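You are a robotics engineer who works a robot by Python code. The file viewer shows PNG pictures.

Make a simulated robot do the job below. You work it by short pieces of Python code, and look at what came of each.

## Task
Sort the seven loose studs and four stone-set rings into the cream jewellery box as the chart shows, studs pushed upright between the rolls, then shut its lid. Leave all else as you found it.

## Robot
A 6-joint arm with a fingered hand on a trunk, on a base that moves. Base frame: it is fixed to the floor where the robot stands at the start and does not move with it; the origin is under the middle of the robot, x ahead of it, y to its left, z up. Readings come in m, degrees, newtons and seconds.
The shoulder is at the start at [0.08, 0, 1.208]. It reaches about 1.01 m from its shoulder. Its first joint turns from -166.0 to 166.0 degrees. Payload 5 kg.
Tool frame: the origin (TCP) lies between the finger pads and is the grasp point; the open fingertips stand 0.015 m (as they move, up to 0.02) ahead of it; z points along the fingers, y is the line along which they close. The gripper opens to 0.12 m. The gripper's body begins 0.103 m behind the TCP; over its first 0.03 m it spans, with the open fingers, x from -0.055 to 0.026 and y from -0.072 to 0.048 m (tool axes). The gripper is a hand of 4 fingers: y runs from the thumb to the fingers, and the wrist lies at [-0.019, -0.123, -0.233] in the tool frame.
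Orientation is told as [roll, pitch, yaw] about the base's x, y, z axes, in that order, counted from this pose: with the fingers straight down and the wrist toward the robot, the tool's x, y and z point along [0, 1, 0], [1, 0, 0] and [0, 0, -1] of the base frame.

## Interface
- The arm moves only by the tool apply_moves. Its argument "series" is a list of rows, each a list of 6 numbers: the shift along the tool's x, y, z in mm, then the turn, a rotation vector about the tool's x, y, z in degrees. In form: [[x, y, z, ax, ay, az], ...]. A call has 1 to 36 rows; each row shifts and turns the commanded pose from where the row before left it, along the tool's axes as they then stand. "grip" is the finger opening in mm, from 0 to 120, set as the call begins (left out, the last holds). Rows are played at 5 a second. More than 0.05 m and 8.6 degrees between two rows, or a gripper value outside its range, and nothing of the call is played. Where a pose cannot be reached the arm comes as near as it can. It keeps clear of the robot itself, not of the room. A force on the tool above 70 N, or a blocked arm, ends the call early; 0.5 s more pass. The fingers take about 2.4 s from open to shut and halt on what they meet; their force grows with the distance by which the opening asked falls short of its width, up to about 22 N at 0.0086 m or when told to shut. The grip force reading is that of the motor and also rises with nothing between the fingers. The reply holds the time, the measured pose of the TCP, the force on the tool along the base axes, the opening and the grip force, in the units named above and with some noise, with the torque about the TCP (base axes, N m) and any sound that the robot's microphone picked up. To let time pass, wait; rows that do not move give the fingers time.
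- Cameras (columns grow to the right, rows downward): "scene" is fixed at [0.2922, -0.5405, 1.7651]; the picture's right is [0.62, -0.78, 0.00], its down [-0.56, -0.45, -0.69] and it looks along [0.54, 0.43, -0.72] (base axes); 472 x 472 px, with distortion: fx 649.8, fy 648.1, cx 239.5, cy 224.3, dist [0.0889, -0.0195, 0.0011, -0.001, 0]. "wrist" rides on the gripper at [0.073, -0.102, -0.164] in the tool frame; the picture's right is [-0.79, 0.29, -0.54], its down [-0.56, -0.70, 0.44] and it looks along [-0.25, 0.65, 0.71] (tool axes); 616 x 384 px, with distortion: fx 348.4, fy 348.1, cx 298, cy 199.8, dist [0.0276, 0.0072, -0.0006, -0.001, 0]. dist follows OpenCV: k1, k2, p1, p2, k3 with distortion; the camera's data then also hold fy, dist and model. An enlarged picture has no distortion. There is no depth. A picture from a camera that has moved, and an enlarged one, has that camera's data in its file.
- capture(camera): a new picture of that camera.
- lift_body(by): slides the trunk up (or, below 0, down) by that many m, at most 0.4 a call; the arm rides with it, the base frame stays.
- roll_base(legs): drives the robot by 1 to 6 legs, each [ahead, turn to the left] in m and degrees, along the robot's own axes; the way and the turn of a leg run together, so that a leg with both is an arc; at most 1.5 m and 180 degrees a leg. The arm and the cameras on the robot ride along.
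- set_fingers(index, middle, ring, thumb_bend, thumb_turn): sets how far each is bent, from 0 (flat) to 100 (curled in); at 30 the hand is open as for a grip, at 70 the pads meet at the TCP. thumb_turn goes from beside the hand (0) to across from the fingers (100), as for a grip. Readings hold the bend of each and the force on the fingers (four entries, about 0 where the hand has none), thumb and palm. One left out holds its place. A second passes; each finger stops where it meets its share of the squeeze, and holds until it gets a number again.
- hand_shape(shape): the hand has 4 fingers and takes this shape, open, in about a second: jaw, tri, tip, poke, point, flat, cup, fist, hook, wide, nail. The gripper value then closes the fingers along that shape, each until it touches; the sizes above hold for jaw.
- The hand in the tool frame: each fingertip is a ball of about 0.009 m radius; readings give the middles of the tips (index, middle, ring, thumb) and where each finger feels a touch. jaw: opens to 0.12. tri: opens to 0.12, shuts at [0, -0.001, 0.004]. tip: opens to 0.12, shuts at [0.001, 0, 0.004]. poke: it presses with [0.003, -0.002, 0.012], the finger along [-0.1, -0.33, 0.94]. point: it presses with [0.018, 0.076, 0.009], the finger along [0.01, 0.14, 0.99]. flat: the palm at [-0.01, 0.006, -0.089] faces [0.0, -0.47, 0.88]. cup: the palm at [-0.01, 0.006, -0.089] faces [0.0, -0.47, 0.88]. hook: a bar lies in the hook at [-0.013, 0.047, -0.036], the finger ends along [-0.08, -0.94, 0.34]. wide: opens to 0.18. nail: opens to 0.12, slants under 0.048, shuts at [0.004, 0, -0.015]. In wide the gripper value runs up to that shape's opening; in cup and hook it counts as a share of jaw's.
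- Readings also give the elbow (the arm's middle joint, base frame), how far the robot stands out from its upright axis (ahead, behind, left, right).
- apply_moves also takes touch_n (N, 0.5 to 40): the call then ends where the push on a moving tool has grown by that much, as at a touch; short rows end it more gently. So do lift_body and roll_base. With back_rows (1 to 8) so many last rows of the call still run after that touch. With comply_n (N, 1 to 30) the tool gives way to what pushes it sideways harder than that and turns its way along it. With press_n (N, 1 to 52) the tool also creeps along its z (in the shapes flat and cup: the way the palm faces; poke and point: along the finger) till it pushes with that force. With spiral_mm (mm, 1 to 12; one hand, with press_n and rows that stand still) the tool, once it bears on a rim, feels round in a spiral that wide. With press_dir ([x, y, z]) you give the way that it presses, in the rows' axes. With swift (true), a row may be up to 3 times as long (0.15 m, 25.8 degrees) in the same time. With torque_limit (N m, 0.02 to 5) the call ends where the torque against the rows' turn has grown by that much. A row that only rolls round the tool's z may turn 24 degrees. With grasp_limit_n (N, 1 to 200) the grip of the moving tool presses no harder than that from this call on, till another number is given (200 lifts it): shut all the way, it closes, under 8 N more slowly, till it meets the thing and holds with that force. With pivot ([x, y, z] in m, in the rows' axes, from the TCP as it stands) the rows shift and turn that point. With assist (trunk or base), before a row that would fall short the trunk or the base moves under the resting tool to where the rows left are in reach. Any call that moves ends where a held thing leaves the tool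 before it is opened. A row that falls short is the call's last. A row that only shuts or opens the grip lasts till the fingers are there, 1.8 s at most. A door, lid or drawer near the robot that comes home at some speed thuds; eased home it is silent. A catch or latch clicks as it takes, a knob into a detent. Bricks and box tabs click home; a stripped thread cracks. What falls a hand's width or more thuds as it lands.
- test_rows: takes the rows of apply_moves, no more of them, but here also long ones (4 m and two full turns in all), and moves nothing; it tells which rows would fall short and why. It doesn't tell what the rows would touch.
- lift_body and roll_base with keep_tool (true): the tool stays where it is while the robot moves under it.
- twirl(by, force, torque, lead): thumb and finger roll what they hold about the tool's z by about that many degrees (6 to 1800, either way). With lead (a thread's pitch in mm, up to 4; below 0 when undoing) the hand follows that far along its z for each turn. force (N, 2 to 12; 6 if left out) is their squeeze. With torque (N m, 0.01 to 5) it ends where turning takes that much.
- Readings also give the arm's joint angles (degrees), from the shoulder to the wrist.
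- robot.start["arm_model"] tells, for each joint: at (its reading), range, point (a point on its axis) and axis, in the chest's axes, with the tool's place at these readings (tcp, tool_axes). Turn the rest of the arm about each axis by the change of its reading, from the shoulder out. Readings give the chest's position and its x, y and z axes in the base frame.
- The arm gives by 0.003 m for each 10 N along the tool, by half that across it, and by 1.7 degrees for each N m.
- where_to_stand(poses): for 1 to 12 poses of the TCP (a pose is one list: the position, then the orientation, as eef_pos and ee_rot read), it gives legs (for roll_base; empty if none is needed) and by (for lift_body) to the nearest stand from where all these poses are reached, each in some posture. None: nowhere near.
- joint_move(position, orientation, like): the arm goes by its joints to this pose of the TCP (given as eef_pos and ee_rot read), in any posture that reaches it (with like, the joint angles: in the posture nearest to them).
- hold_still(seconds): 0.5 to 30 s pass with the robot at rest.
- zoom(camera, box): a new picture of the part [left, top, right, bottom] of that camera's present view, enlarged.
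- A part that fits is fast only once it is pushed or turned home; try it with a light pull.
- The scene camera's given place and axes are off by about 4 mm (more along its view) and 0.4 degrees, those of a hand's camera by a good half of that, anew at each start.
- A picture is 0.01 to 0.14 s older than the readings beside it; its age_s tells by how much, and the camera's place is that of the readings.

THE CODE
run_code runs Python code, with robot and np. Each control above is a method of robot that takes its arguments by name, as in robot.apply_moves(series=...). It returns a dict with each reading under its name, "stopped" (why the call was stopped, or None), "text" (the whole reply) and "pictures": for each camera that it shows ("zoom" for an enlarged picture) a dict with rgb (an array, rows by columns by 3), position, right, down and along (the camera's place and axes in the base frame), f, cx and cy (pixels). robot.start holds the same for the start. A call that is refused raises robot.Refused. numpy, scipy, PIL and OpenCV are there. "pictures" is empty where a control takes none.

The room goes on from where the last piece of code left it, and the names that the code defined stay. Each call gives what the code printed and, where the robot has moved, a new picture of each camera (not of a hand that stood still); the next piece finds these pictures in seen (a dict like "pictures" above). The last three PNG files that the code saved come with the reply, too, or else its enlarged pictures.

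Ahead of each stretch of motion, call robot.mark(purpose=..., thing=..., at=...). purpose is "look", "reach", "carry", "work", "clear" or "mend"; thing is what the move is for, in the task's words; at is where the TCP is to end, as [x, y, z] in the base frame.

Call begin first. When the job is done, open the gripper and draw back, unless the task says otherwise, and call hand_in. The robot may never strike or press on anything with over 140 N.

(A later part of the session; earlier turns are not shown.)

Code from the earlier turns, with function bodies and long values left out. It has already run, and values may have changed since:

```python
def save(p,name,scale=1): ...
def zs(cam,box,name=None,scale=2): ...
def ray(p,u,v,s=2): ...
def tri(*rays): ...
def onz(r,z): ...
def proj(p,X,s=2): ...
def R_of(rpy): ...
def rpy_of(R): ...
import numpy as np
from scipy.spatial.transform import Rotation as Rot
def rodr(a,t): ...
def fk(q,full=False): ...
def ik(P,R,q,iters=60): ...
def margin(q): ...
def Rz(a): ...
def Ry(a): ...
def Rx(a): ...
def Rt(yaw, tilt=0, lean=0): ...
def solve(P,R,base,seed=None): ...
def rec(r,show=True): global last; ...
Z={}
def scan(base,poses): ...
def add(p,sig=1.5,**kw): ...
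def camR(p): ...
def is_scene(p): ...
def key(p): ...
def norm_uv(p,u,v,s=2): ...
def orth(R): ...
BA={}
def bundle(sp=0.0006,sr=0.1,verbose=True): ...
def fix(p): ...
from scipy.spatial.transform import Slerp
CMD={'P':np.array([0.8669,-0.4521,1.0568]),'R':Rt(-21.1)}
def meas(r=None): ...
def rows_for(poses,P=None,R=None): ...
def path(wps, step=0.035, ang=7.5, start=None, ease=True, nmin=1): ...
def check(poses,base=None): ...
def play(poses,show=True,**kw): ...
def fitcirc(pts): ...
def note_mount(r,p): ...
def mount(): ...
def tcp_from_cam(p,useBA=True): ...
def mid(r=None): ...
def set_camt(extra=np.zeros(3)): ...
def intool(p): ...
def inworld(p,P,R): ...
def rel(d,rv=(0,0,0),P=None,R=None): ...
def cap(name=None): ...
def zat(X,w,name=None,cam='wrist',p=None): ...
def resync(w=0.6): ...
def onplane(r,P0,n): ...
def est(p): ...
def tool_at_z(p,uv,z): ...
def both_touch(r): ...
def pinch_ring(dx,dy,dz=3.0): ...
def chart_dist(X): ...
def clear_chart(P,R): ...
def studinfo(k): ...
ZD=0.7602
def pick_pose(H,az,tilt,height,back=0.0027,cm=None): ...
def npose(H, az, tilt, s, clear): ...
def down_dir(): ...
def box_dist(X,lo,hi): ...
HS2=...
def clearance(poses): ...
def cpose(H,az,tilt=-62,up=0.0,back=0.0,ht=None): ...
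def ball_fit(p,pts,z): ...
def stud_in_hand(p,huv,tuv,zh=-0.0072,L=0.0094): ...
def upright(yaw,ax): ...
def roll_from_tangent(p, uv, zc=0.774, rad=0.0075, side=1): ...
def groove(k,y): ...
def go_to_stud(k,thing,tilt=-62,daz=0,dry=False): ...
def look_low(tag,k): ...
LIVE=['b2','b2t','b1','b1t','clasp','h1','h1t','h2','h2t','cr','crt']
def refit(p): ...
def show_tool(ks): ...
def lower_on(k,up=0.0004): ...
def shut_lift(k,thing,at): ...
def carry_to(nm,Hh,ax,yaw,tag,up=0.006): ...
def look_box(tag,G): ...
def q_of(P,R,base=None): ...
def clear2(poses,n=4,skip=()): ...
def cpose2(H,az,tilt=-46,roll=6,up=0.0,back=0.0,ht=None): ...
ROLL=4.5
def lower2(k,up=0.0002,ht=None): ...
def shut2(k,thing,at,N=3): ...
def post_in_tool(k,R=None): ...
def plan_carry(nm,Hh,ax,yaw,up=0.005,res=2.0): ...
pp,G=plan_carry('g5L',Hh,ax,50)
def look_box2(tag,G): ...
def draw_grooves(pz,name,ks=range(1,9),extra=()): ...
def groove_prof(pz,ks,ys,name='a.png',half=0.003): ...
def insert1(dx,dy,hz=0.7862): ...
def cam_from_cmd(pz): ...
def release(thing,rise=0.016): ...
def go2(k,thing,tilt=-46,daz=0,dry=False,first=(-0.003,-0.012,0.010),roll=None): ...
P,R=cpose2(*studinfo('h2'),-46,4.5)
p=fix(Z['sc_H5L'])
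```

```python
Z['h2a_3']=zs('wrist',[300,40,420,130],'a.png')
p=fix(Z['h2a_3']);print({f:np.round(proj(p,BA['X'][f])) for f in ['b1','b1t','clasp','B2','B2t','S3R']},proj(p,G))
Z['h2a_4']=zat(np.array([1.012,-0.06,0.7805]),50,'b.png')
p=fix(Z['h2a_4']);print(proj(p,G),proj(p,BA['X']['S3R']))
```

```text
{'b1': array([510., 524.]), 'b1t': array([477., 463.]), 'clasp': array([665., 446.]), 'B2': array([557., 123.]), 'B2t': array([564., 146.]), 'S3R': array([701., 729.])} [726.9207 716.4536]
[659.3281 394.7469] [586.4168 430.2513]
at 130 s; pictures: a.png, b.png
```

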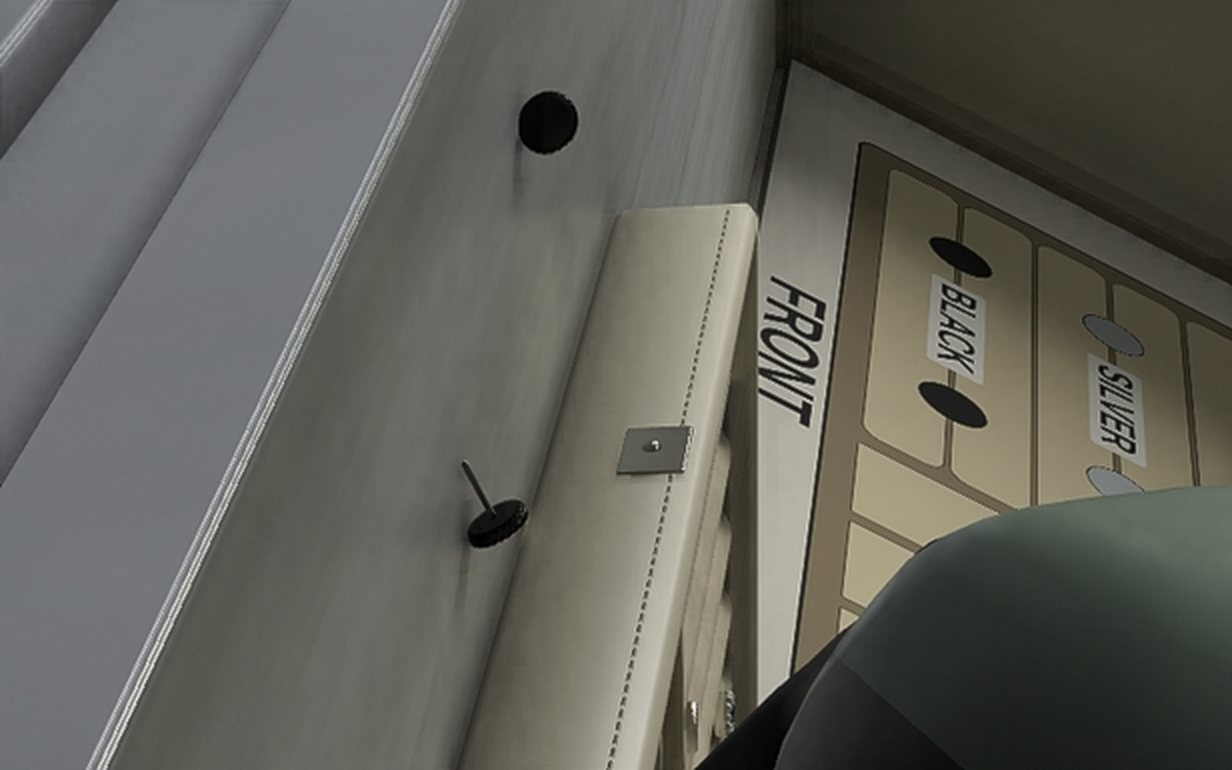

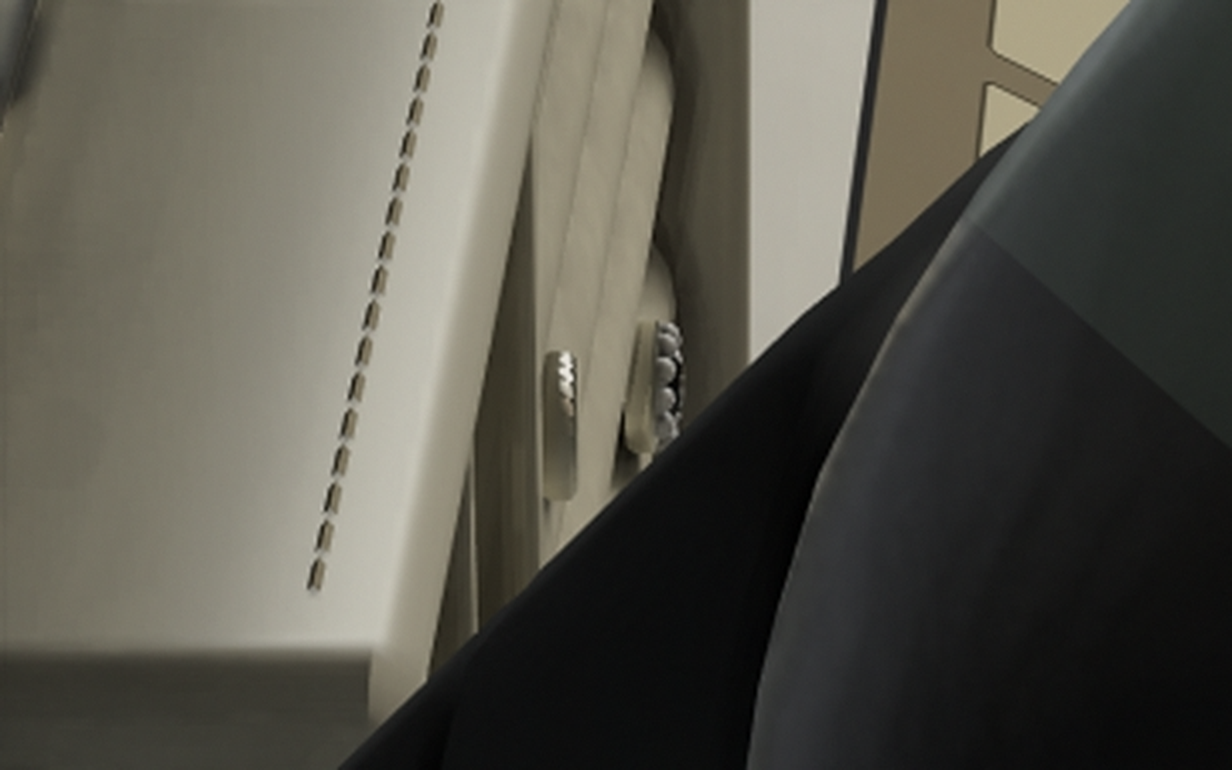

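```python
add(Z['h2a'],sig=4,h2=(435,407))
add(Z['h2a_3'],sig=2.5,b1=(498,523),b1t=(465,464),clasp=(655,445),B2=(548,122))
add(Z['h2a_4'],sig=4,S3R=(561,425),H5L=(650,388))
add(Z['sc_H5L'],sig=2.5,H5L=(370,304),S3R=(627,674))
refit(Z['h2a']);print(BA['X']['H5L']);show_tool(['h2'])
p=fix(Z['h2a']);print('expected width px',0.0084/((BA['X']['h2']-p['position'])@p['along'])*p['f']*2)
HT2=np.array([0.0046,-0.0007,-0.0075])
tg=BA['X']['h2']-CMD['R']@HT2;print('move',(tg-CMD['P'])*1e3,'rpy',rpy_of(CMD['R']))
```

```text
['rms 0.5281782235152033']
pose [ 0.918  -0.4217  0.7668] [-45.8  -4.2  95.8] noise [ 0.79  0.16 -0.26 -0.01  0.06  0.  ]
[ 1.027  -0.032   0.7814]
h2 [ 0.9071 -0.4243  0.7646] [ 0.0093 -0.0016 -0.0065]
index ball height 0.014592936418625246
expected width px 194.68243101579498
move [-2.4393 -0.893  -4.137 ] rpy [-45.7963  -4.2412  95.7815]
at 130 s; pictures: none, as the robot has not moved
```

```python
r=lower2('h2',up=0.0003)
Z['h2b_3']=zs('wrist',[300,40,420,130],'b.png')
```

```text
t 130.8 rows 4 stop None pos [0.9119, -0.4253, 0.7633] err mm [-3.6 -2.7  0.3] deg [-0.04 -0.01  0.12] F [-0.7, -0.3, -0.7] open 0.011 ff [0.0, 0.0, 0.1, 0.0, 0.0, 0.1] chest z 1.3116
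  tips [0.0055, 0.0148, -0.0142] [0.003, -0.0165, -0.0159] {"joints allow a turn about the tool's z of": [120.0, -30.0], 'stops so far': 1}
aim px [541.046  438.0991]
at 131 s; pictures: scene, wrist, a.png, b.png
```

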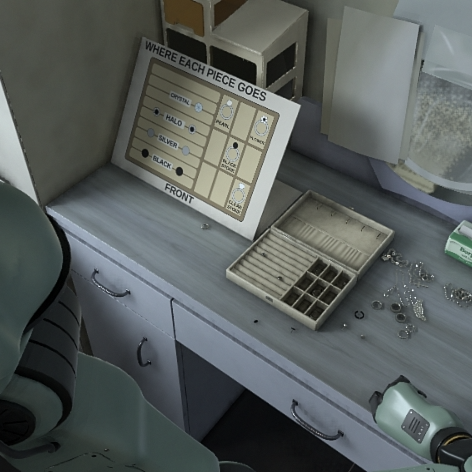

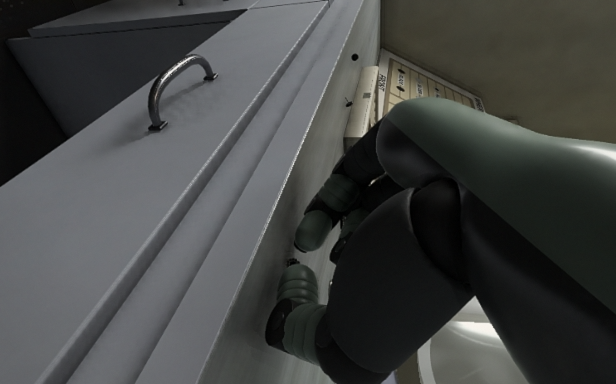

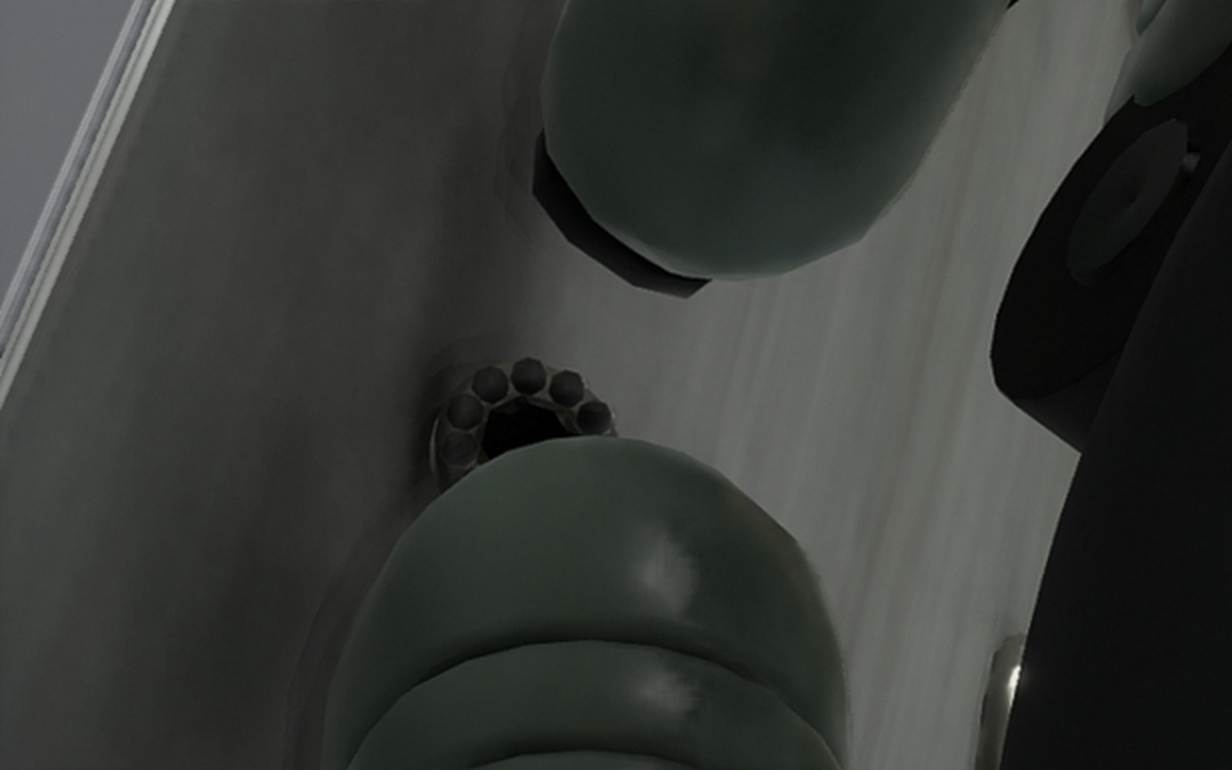

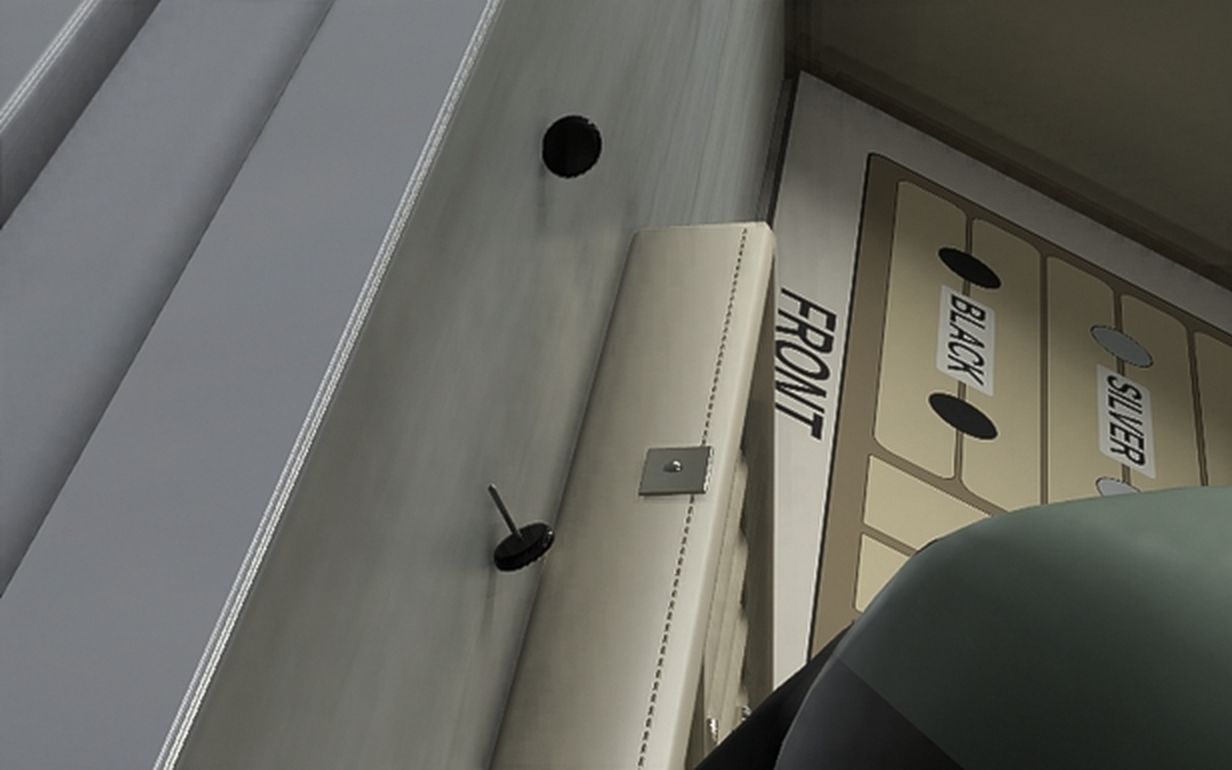

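```python
add(Z['h2b'],sig=4,h2=(525,453))
add(Z['h2b_3'],sig=2.5,b1=(524,547),b1t=(492,489),clasp=(676,466),B2=(572,146))
refit(Z['h2b']);show_tool(['h2'])
q=intool(Z['h2b'])
for z in (-0.006,-0.007,-0.008): print(z,onz(ray(q,525,453),z))
print('nail corner height',(CMD['P']+CMD['R']@[0.009,-0.010,-0.0065])[2]-ZD)
tg=BA['X']['h2']-CMD['R']@[0.005,-0.0006,-0.0076];print('move',(tg-CMD['P'])*1e3)
```

```text
['rms 0.527279085990261']
pose [ 0.9134 -0.4237  0.7639] [-45.8  -4.3  95.8] noise [-0.3  -0.49  0.71 -0.07 -0.15 -0.03]
h2 [ 0.9072 -0.4243  0.7645] [ 0.004   0.0001 -0.0049]
index ball height 0.011707471644227141
-0.006 [ 0.0044 -0.0008 -0.006 ]
-0.007 [ 0.0049 -0.0014 -0.007 ]
-0.008 [ 0.0053 -0.0021 -0.008 ]
nail corner height 0.0010638763034488408
move [ 2.5796  1.0029 -1.0896]
at 131 s; pictures: none, as the robot has not moved
```

```python
P,R=CMD['P'].copy(),CMD['R'].copy()
r=play([(P+[0.0015,0.0005,-0.0006],R),(P+[0.0021,0.0007,-0.0009],R),(P+[0.0021,0.0007,-0.0009],R)]);cap()
Z['h2b2']=zs('wrist',[255,230,345,290],'a.png');Z['h2b2_3']=zs('wrist',[300,40,420,130],'b.png')
```

```text
t 131.6 rows 3 stop None pos [0.9144, -0.4229, 0.7618] err mm [-1.1  0.1 -1.2] deg [-0.08 -0.01  0.14] F [-1.1, -0.5, 1.1] open 0.011 ff [0.1, 0.0, 0.0, 0.0, 0.9, 0.0] chest z 1.3116
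  tips [0.0055, 0.0148, -0.0142] [0.003, -0.0165, -0.0159] {'touch': [None, None, None, [0.0103, -0.0102, -0.0072]], "joints allow a turn about the tool's z of": [120.0, -30.0], 'stops so far': 1}
at 132 s; pictures: scene, wrist, a.png, b.png
```

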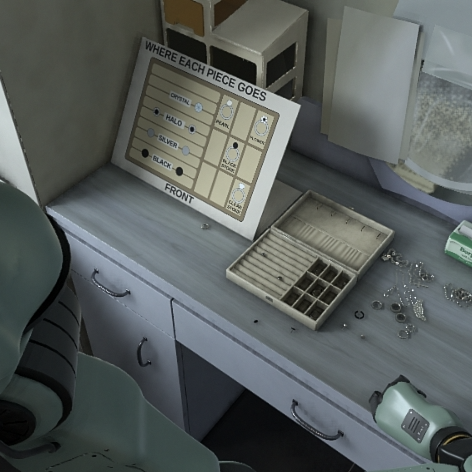

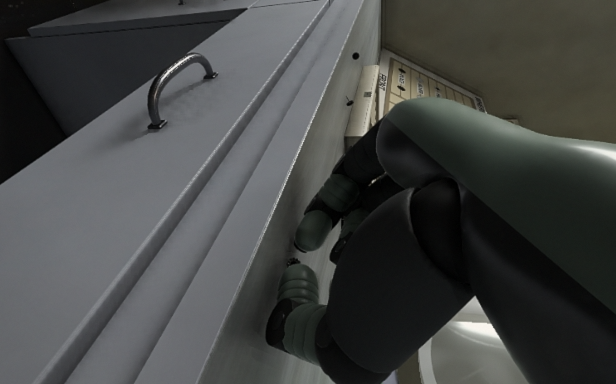

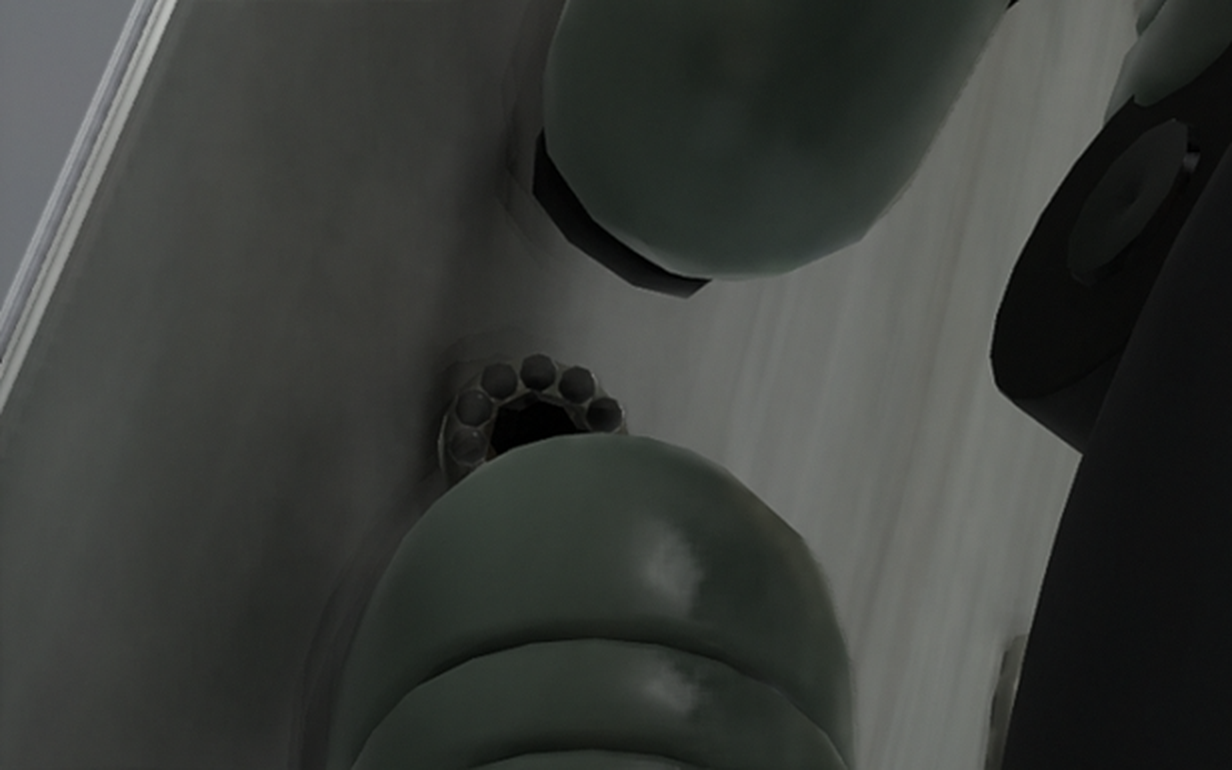

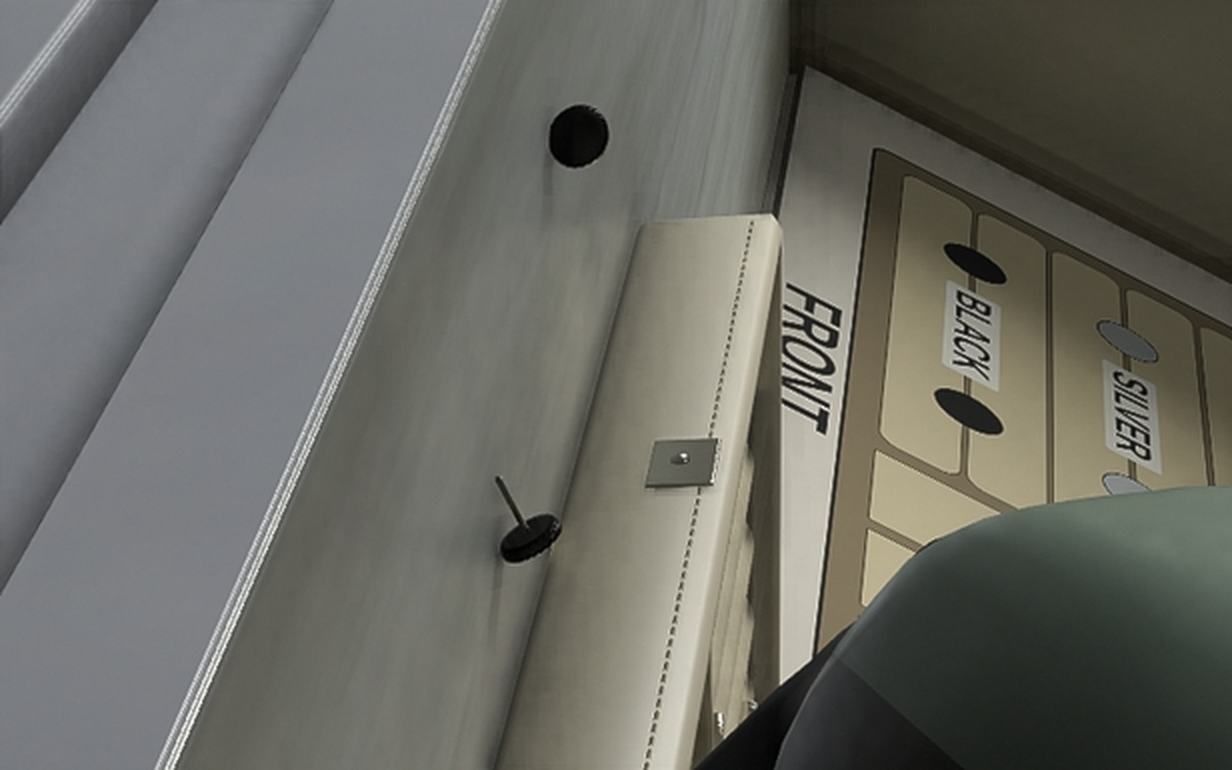

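```python
add(Z['h2b2'],sig=4,h2=(534,450))
add(Z['h2b2_3'],sig=2.5,b1=(531,538),b1t=(499,479),clasp=(682,458),B2=(579,136))
refit(Z['h2b2']);show_tool(['h2'])
q=intool(Z['h2b2'])
upv=CMD['R'].T@[0,0,1.]
def head_on_deskplane(uv):
    o,d=ray(q,*uv);H0=np.array([0.0053,-0.0006,-0.0076]);return o+d*((H0-o)@upv)/(d@upv)
print(head_on_deskplane((534,450)),head_on_deskplane((531,430)))
for z in (-0.006,-0.007,-0.008): print(z,onz(ray(q,534,450),z))
print('nail corner height',(CMD['P']+CMD['R']@[0.009,-0.010,-0.0065])[2]-ZD)
```

```text
['rms 0.5243236348317277']
pose [ 0.9153 -0.4223  0.763 ] [-45.7  -4.2  95.8] noise [-0.56 -0.16  0.05 -0.01 -0.02  0.03]
h2 [ 0.9072 -0.4243  0.7646] [ 0.0046 -0.001  -0.007 ]
index ball height 0.010804537042608309
[ 0.0043 -0.0008 -0.0066] [ 0.0051 -0.0005 -0.0074]
-0.006 [ 0.0041 -0.0004 -0.006 ]
-0.007 [ 0.0045 -0.001  -0.007 ]
-0.008 [ 0.0049 -0.0017 -0.008 ]
nail corner height 0.00018358093870496361
at 132 s; pictures: none, as the robot has not moved
```

```python
ax=post_in_tool('h2')
r=shut2('h2','halo stud',[round(groove(5,-0.0943),4),-0.0943,0.776]);print(ax)
```

```text
t 133.1 rows 6 stop None pos [0.9138, -0.4239, 0.7636] err mm [-1.5 -1.6  0.6] deg [-0.01 -0.07  0.14] F [1.3, 0.5, 2.6] open 0.001 ff [4.7, 0.0, 0.1, 0.1, 2.3, 0.1] chest z 1.3117
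  tips [0.0058, 0.0088, -0.0131] [0.0028, -0.0116, -0.017] {'mean force': [0.02, 0.2, 1.58], 'touch': [[0.0073, 0.003, -0.0057], None, None, [0.0044, -0.0054, -0.0069]], "joints allow a turn about the tool's z of": [120.0, -30.0], 'stops so far': 1}
t 134.2 rows 4 stop None pos [0.9148, -0.4243, 0.784] err mm [-0.5 -2.   1. ] deg [-0.01 -0.07  0.14] F [0.3, 1.2, -0.5] open 0.0009 ff [2.7, 0.0, 0.1, 0.0, 2.8, 0.2] chest z 1.3116
  tips [0.0058, 0.0088, -0.0131] [0.0028, -0.0116, -0.017] {'touch': [[0.0038, 0.003, -0.0062], None, None, [0.0038, -0.005, -0.0081]], "joints allow a turn about the tool's z of": [120.0, -40.0], 'stops so far': 1}
[-0.3736 -0.0005  0.9276]
at 134 s; pictures: scene, wrist, a.png, b.png
```

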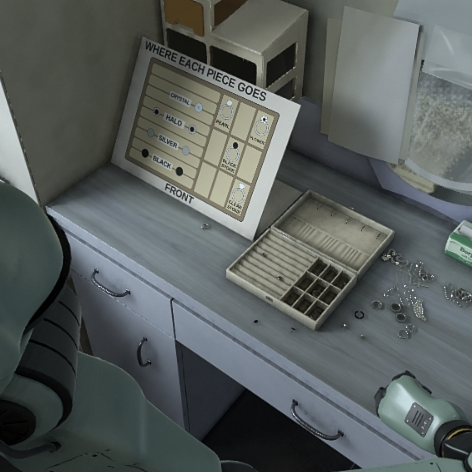

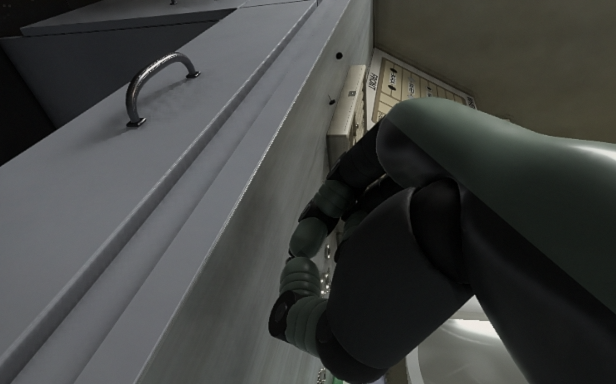

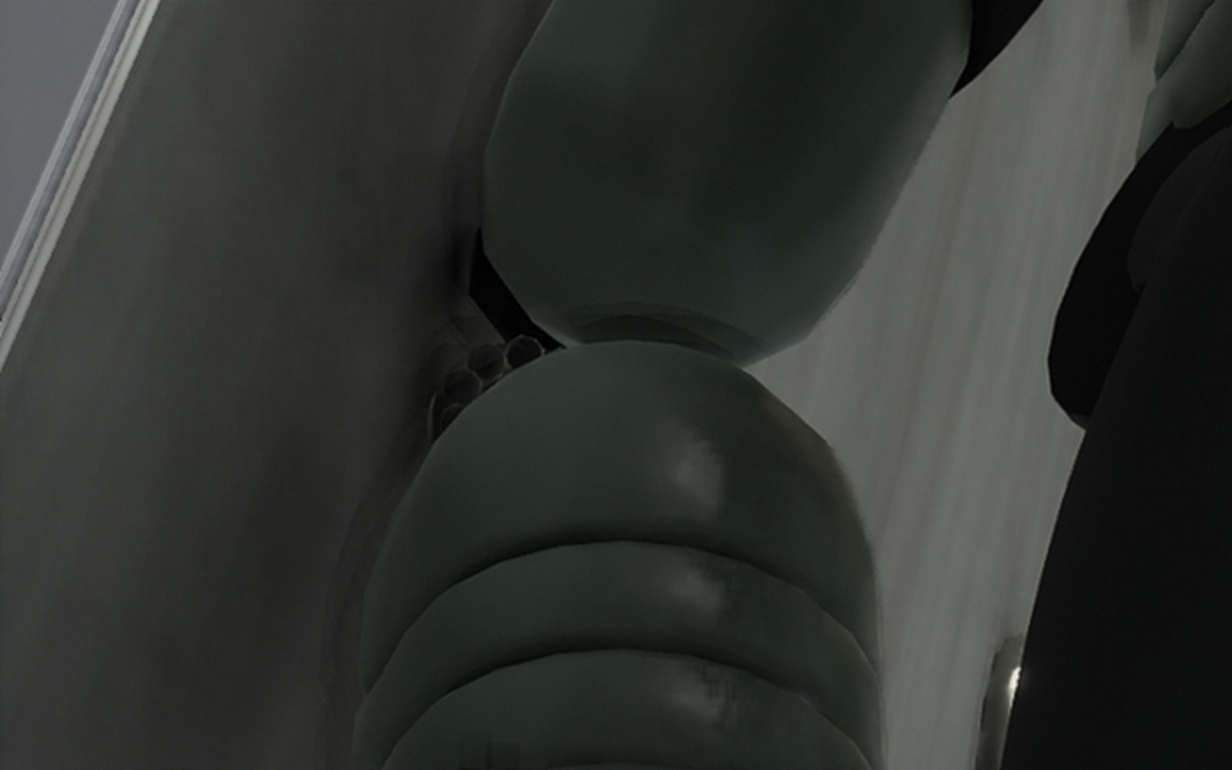

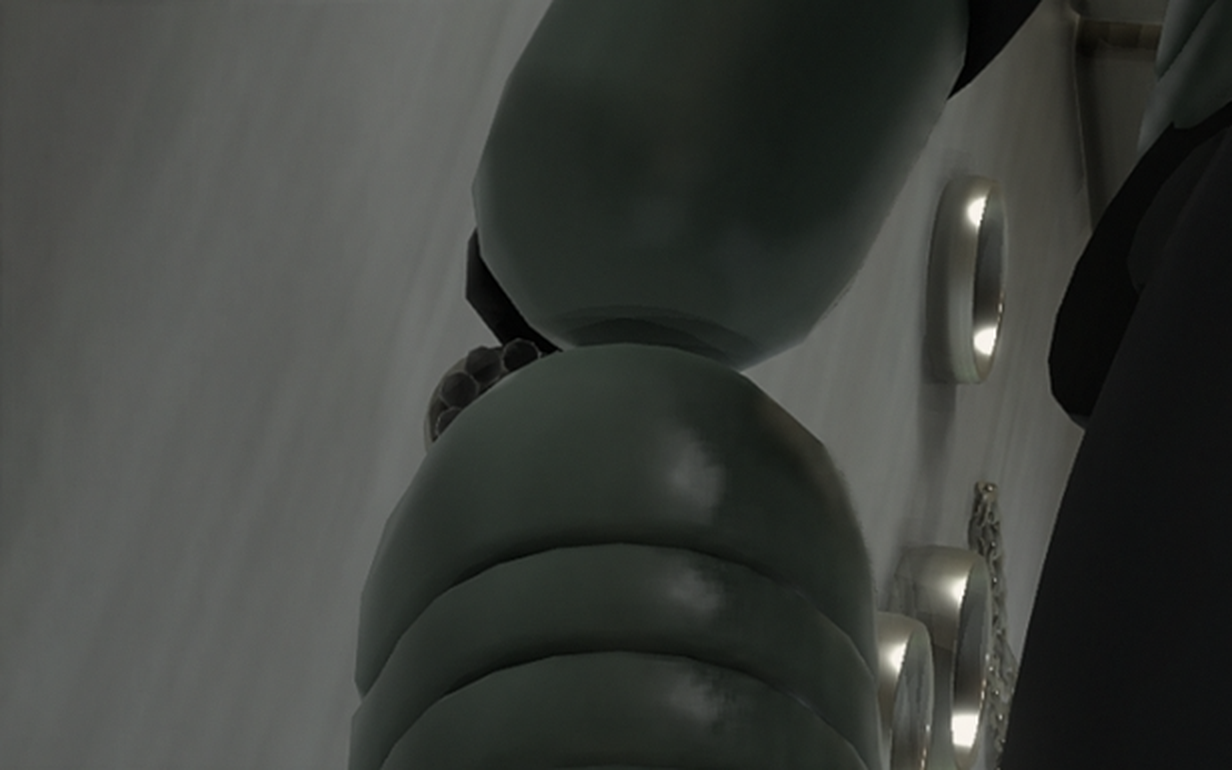

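```python
q=intool(Z['h2d']);Hh=onz(ray(q,521,434),-0.0073);print(Hh)
pp,G=plan_carry('g5R',Hh,ax,40)
r=play(pp);cap()
look_box2('h2e',G)
Z['h2e_g']=zs('wrist',[100,230,290,350])
draw_grooves(Z['h2e_g'],'b.png',extra=[BA['X'][k] for k in ('S3R','H5L','divfront','div2','FLtop_in')])
print('cam',fix(Z['h2e'])['position'],'tcp from cam',tcp_from_cam(Z['h2e'])[0],CMD['P'])
```

```text
[ 0.0055 -0.0009 -0.0073]
g5R 40 16 ('margin 13, max step 10', array([-17.,  31.,  68.,  38., -83., -37.])) [('ib/rolls', 12.0), ('tb/rolls', 13.2), ('tb-tip/cells', 13.6)] [19.9 -0.  40. ] seated [('tb-tip/cells', 3.1), ('tip/cells', 3.7), ('rpip/back', 5.4), ('tip/rolls', 6.8)]
t 137.9 rows 16 stop None pos [1.0289, -0.0955, 0.7843] err mm [-1.1  0.  -1.9] deg [ 0.25  0.11 -0.19] F [-1.3, 0.4, 0.1] open 0.0009 ff [2.6, 0.0, 0.2, 0.1, 2.6, 0.0] chest z 1.3117
  tips [0.0058, 0.0088, -0.0131] [0.0028, -0.0116, -0.017] {'touch': [[0.0029, 0.0033, -0.0054], None, None, [0.0041, -0.0054, -0.0071]], "joints allow a turn about the tool's z of": [140.0, -40.0], 'stops so far': 1}
{'divfront': (446, 825), 'x21': (769, 830), 'x11': (964, 685), 'x12': (1059, 825), 'div1': (887, 574), 'FLtop_in': (210, 263), 'BLtop_in': (757, 113), 'divback': (1025, 471), 'clasp': (358, 746), 'div2': (693, 693), 'S3R': (611, 538), 'H5L': (604, 261), 'hingeL': (826, 176), 'chartcorner': (611, 150)} (385, 616, 3)
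scene: groove point [469.3238 512.3945] head [475.1391 400.453 ] tip [472.6814 473.6801]
cam [ 0.9451 -0.1514  0.9625] tcp from cam [ 1.0307 -0.0956  0.7845] [ 1.03   -0.0955  0.7862]
at 138 s; pictures: scene, wrist, a.png, c.png, b.png
```

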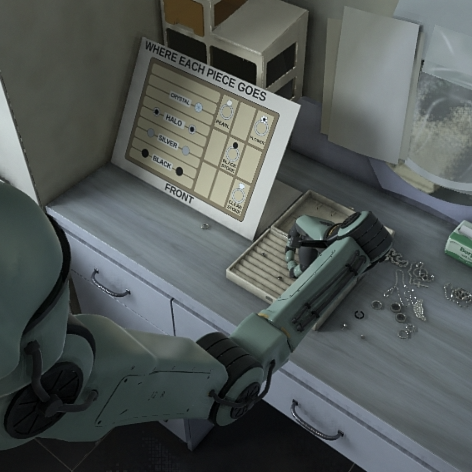

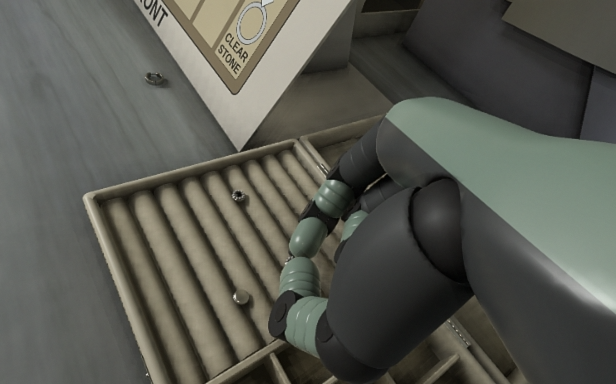

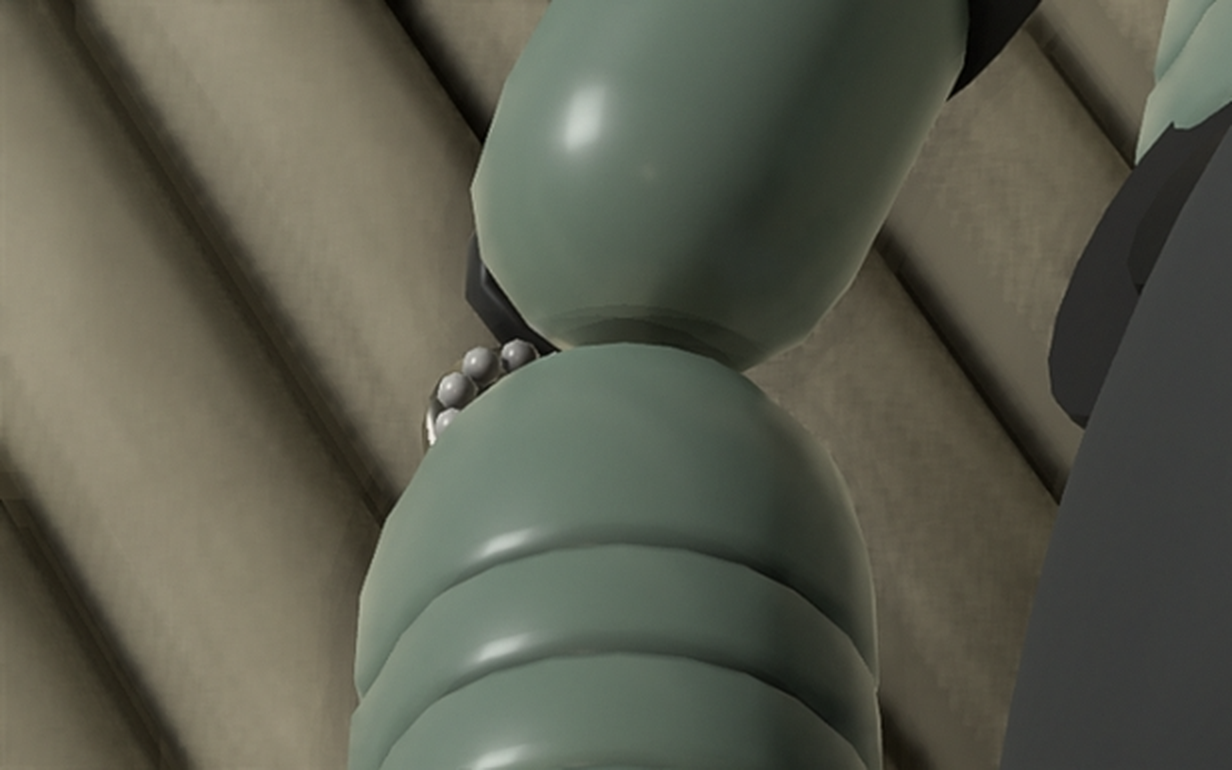

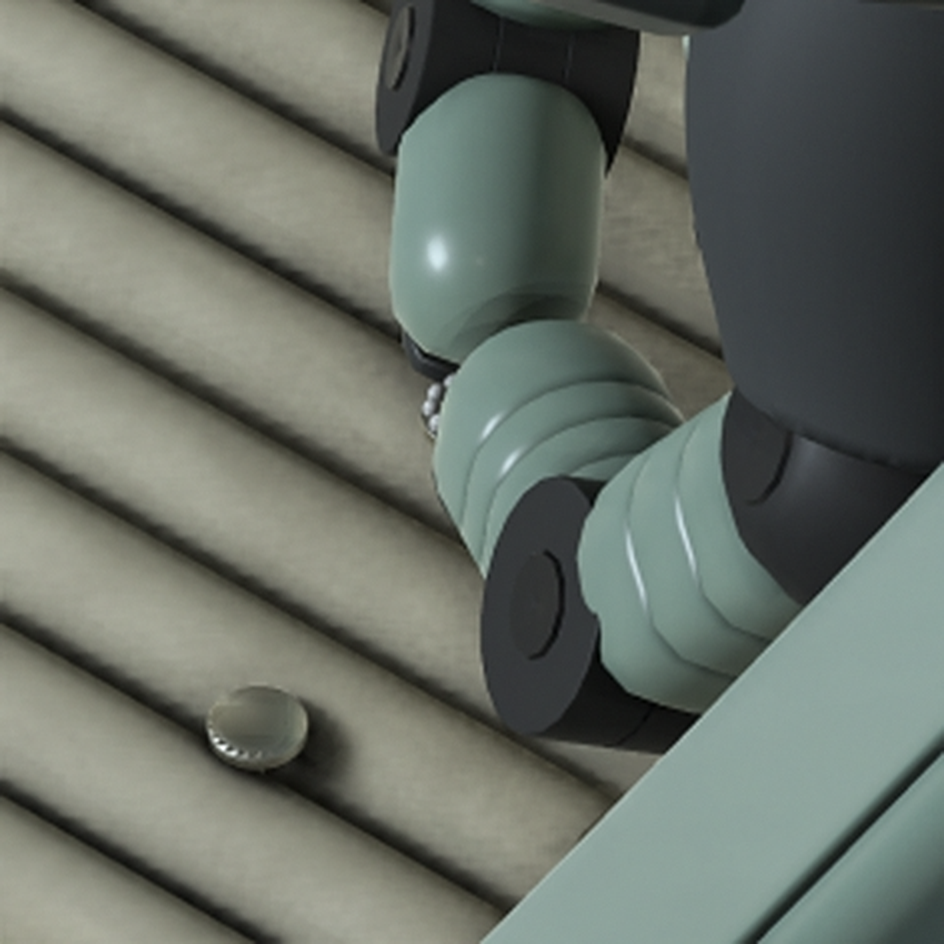

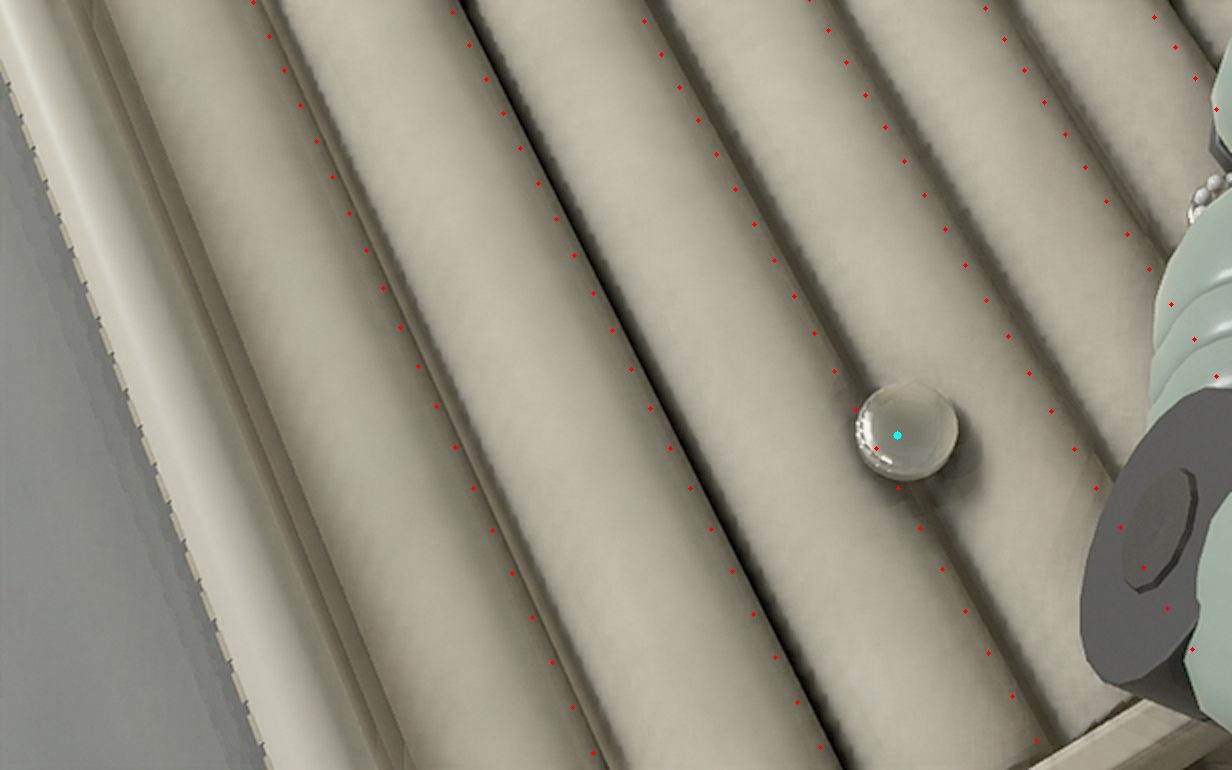

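```python
Z['h2e_h']=zs('wrist',[195,130,315,210],'a.png')
p=fix(Z['h2e_h']);print({f:np.round(proj(p,BA['X'][f])) for f in ['H5L','chartcorner','BLtop_in']})
o=groove_prof(Z['h2e_g'],[1,2,3,4],np.arange(-0.085,-0.07,0.001))
o=groove_prof(Z['h2e'],[5,7],np.arange(-0.085,-0.07,0.001),half=0.003)
```

```text
{'H5L': array([444., 635.]), 'chartcorner': array([467., 242.]), 'BLtop_in': array([983., 112.])}
1 expected edge -0.10 th 6 99 94 91 86 83 79 75 73 70 68 67 65 60 55 52 46 40 32 40 60 51 42 36 36 44 65 90 102 110 117 122
2 expected edge -0.01 th 11 108 105 101 97 92 88 83 79 76 73 70 68 65 61 56 54 48 42 40 23 1 4 10 17 26 39 62 85 99 108 114
3 expected edge 0.13 th 15 109 107 104 102 99 94 90 85 81 76 71 68 65 61 61 57 55 47 41 38 26 23 23 23 24 30 35 42 55 74 89
4 expected edge 0.31 th 20 111 110 108 106 104 102 100 97 95 91 87 83 79 74 70 66 63 57 55 49 42 37 32 32 31 31 32 36 43 52 67
x: -3.0 -2.8 -2.6 -2.4 -2.2 -2.0 -1.8 -1.6 -1.4 -1.2 -1.0 -0.8 -0.6 -0.4 -0.2 -0.0 0.2 0.4 0.6 0.8 1.0 1.2 1.4 1.6 1.8 2.0 2.2 2.4 2.6 2.8 3.0
5 expected edge 0.53 th 24 107 106 104 102 100 98 96 94 93 91 88 84 79 75 69 65 61 59 56 54 51 49 42 36 36 34 41 40 41 49 51
7 expected edge 1.09 th 31 76 75 74 74 73 72 72 71 71 71 70 70 69 69 68 67 67 67 67 67 66 66 66 66 66 65 65 65 65 65 65
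x: -3.0 -2.8 -2.6 -2.4 -2.2 -2.0 -1.8 -1.6 -1.4 -1.2 -1.0 -0.8 -0.6 -0.4 -0.2 -0.0 0.2 0.4 0.6 0.8 1.0 1.2 1.4 1.6 1.8 2.0 2.2 2.4 2.6 2.8 3.0
at 138 s; pictures: a.png
```

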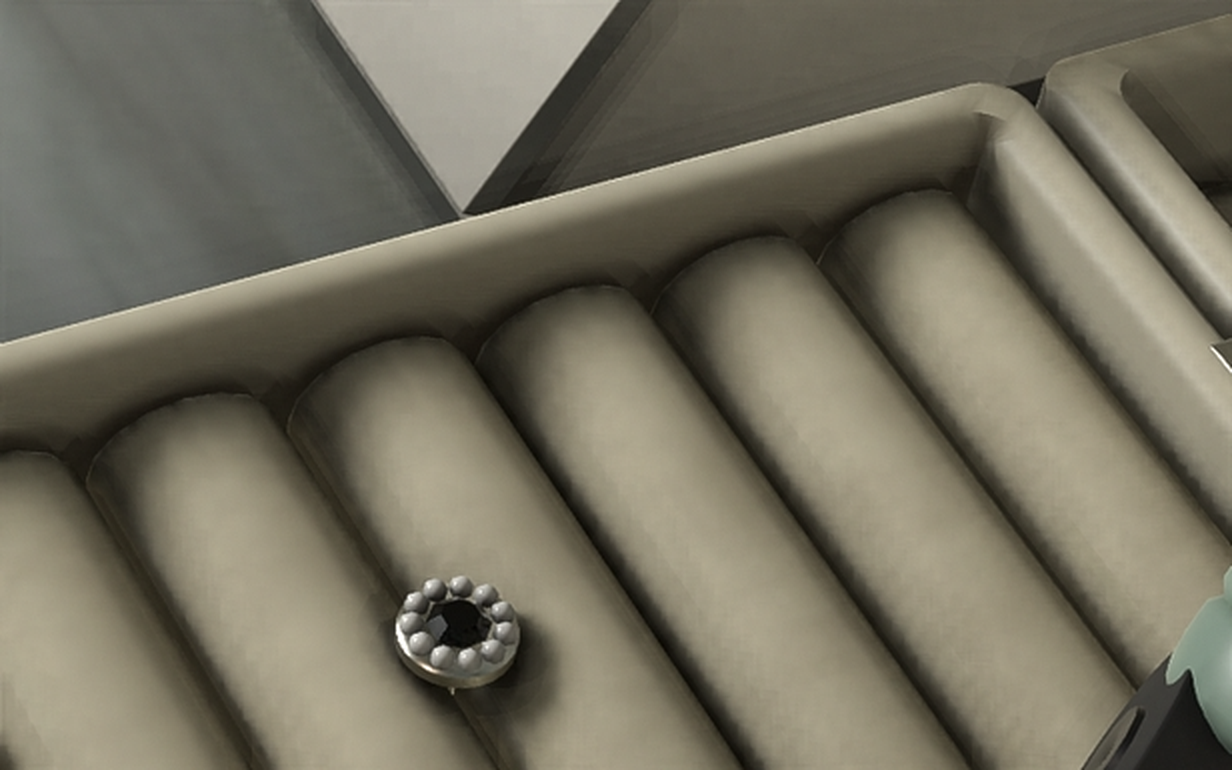

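```python
add(Z['h2e_h'],sig=2.5,H5L=(457,633))
add(Z['h2e_g'],sig=2,S3R=(907,430))
add(Z['h2e_s'],sig=3,S3R=(257,728))
refit(Z['h2e']);print(BA['X']['H5L'],BA['X']['S3R'],groove(5,-0.032),groove(3,-0.094))
o=groove_prof(Z['h2e'],[5],np.arange(-0.085,-0.07,0.001),half=0.003)
hd=CMD['P']+CMD['R']@Hh;tp=hd+CMD['R']@ax*0.0094
print('head',hd,'tip',tp,'slit',groove(5,hd[1]),'scene head',proj(fix(Z['h2e_s']),hd))
```

```text
['rms 0.5220081248156712']
pose [ 1.0299 -0.0955  0.7844] [20.1 -0.1 39.8] noise [-0.48  0.17 -0.22 -0.01 -0.05  0.01]
[ 1.027  -0.0321  0.7813] [ 0.9971 -0.0943  0.7812] 1.0271056 0.9972061999999999
5 expected edge 0.54 th 24 100 98 96 94 92 90 88 84 79 74 69 65 61 58 55 54 51 49 41 36 36 35 41 40 42 49 52 59 71 81 91
x: -3.0 -2.8 -2.6 -2.4 -2.2 -2.0 -1.8 -1.6 -1.4 -1.2 -1.0 -0.8 -0.6 -0.4 -0.2 -0.0 0.2 0.4 0.6 0.8 1.0 1.2 1.4 1.6 1.8 2.0 2.2 2.4 2.6 2.8 3.0
head [ 1.0276 -0.094   0.7931] tip [ 1.0278 -0.0943  0.7837] slit 1.0278065950912691 scene head [472.8708 414.9344]
at 138 s; pictures: none, as the robot has not moved
```

```python
r=insert1(0.0,0,hz=0.785)
Z['h2f']=zs('wrist',[255,230,345,290],'a.png');Z['h2f_s']=zat(G+[0,0,0.006],40,'b.png',cam='scene')
print(proj(fix(Z['h2f_s']),CMD['P']+CMD['R']@Hh))
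```

```text
t 139.0 rows 4 stop None pos [1.03, -0.0969, 0.7773] err mm [ 0.1 -1.4  1. ] deg [0.05 0.06 0.03] F [-0.2, -0.6, 0.6] open 0.0009 ff [2.6, 0.1, 0.0, 0.0, 2.6, 0.0] chest z 1.3116
  tips [0.0058, 0.0088, -0.0131] [0.0028, -0.0116, -0.017] {'touch': [[0.0037, 0.0029, -0.0056], None, None, [0.0041, -0.0062, -0.0066]], "joints allow a turn about the tool's z of": [140.0, -40.0], 'stops so far': 1}
[467.4067 478.1849]
at 139 s; pictures: scene, wrist, a.png, b.png
```

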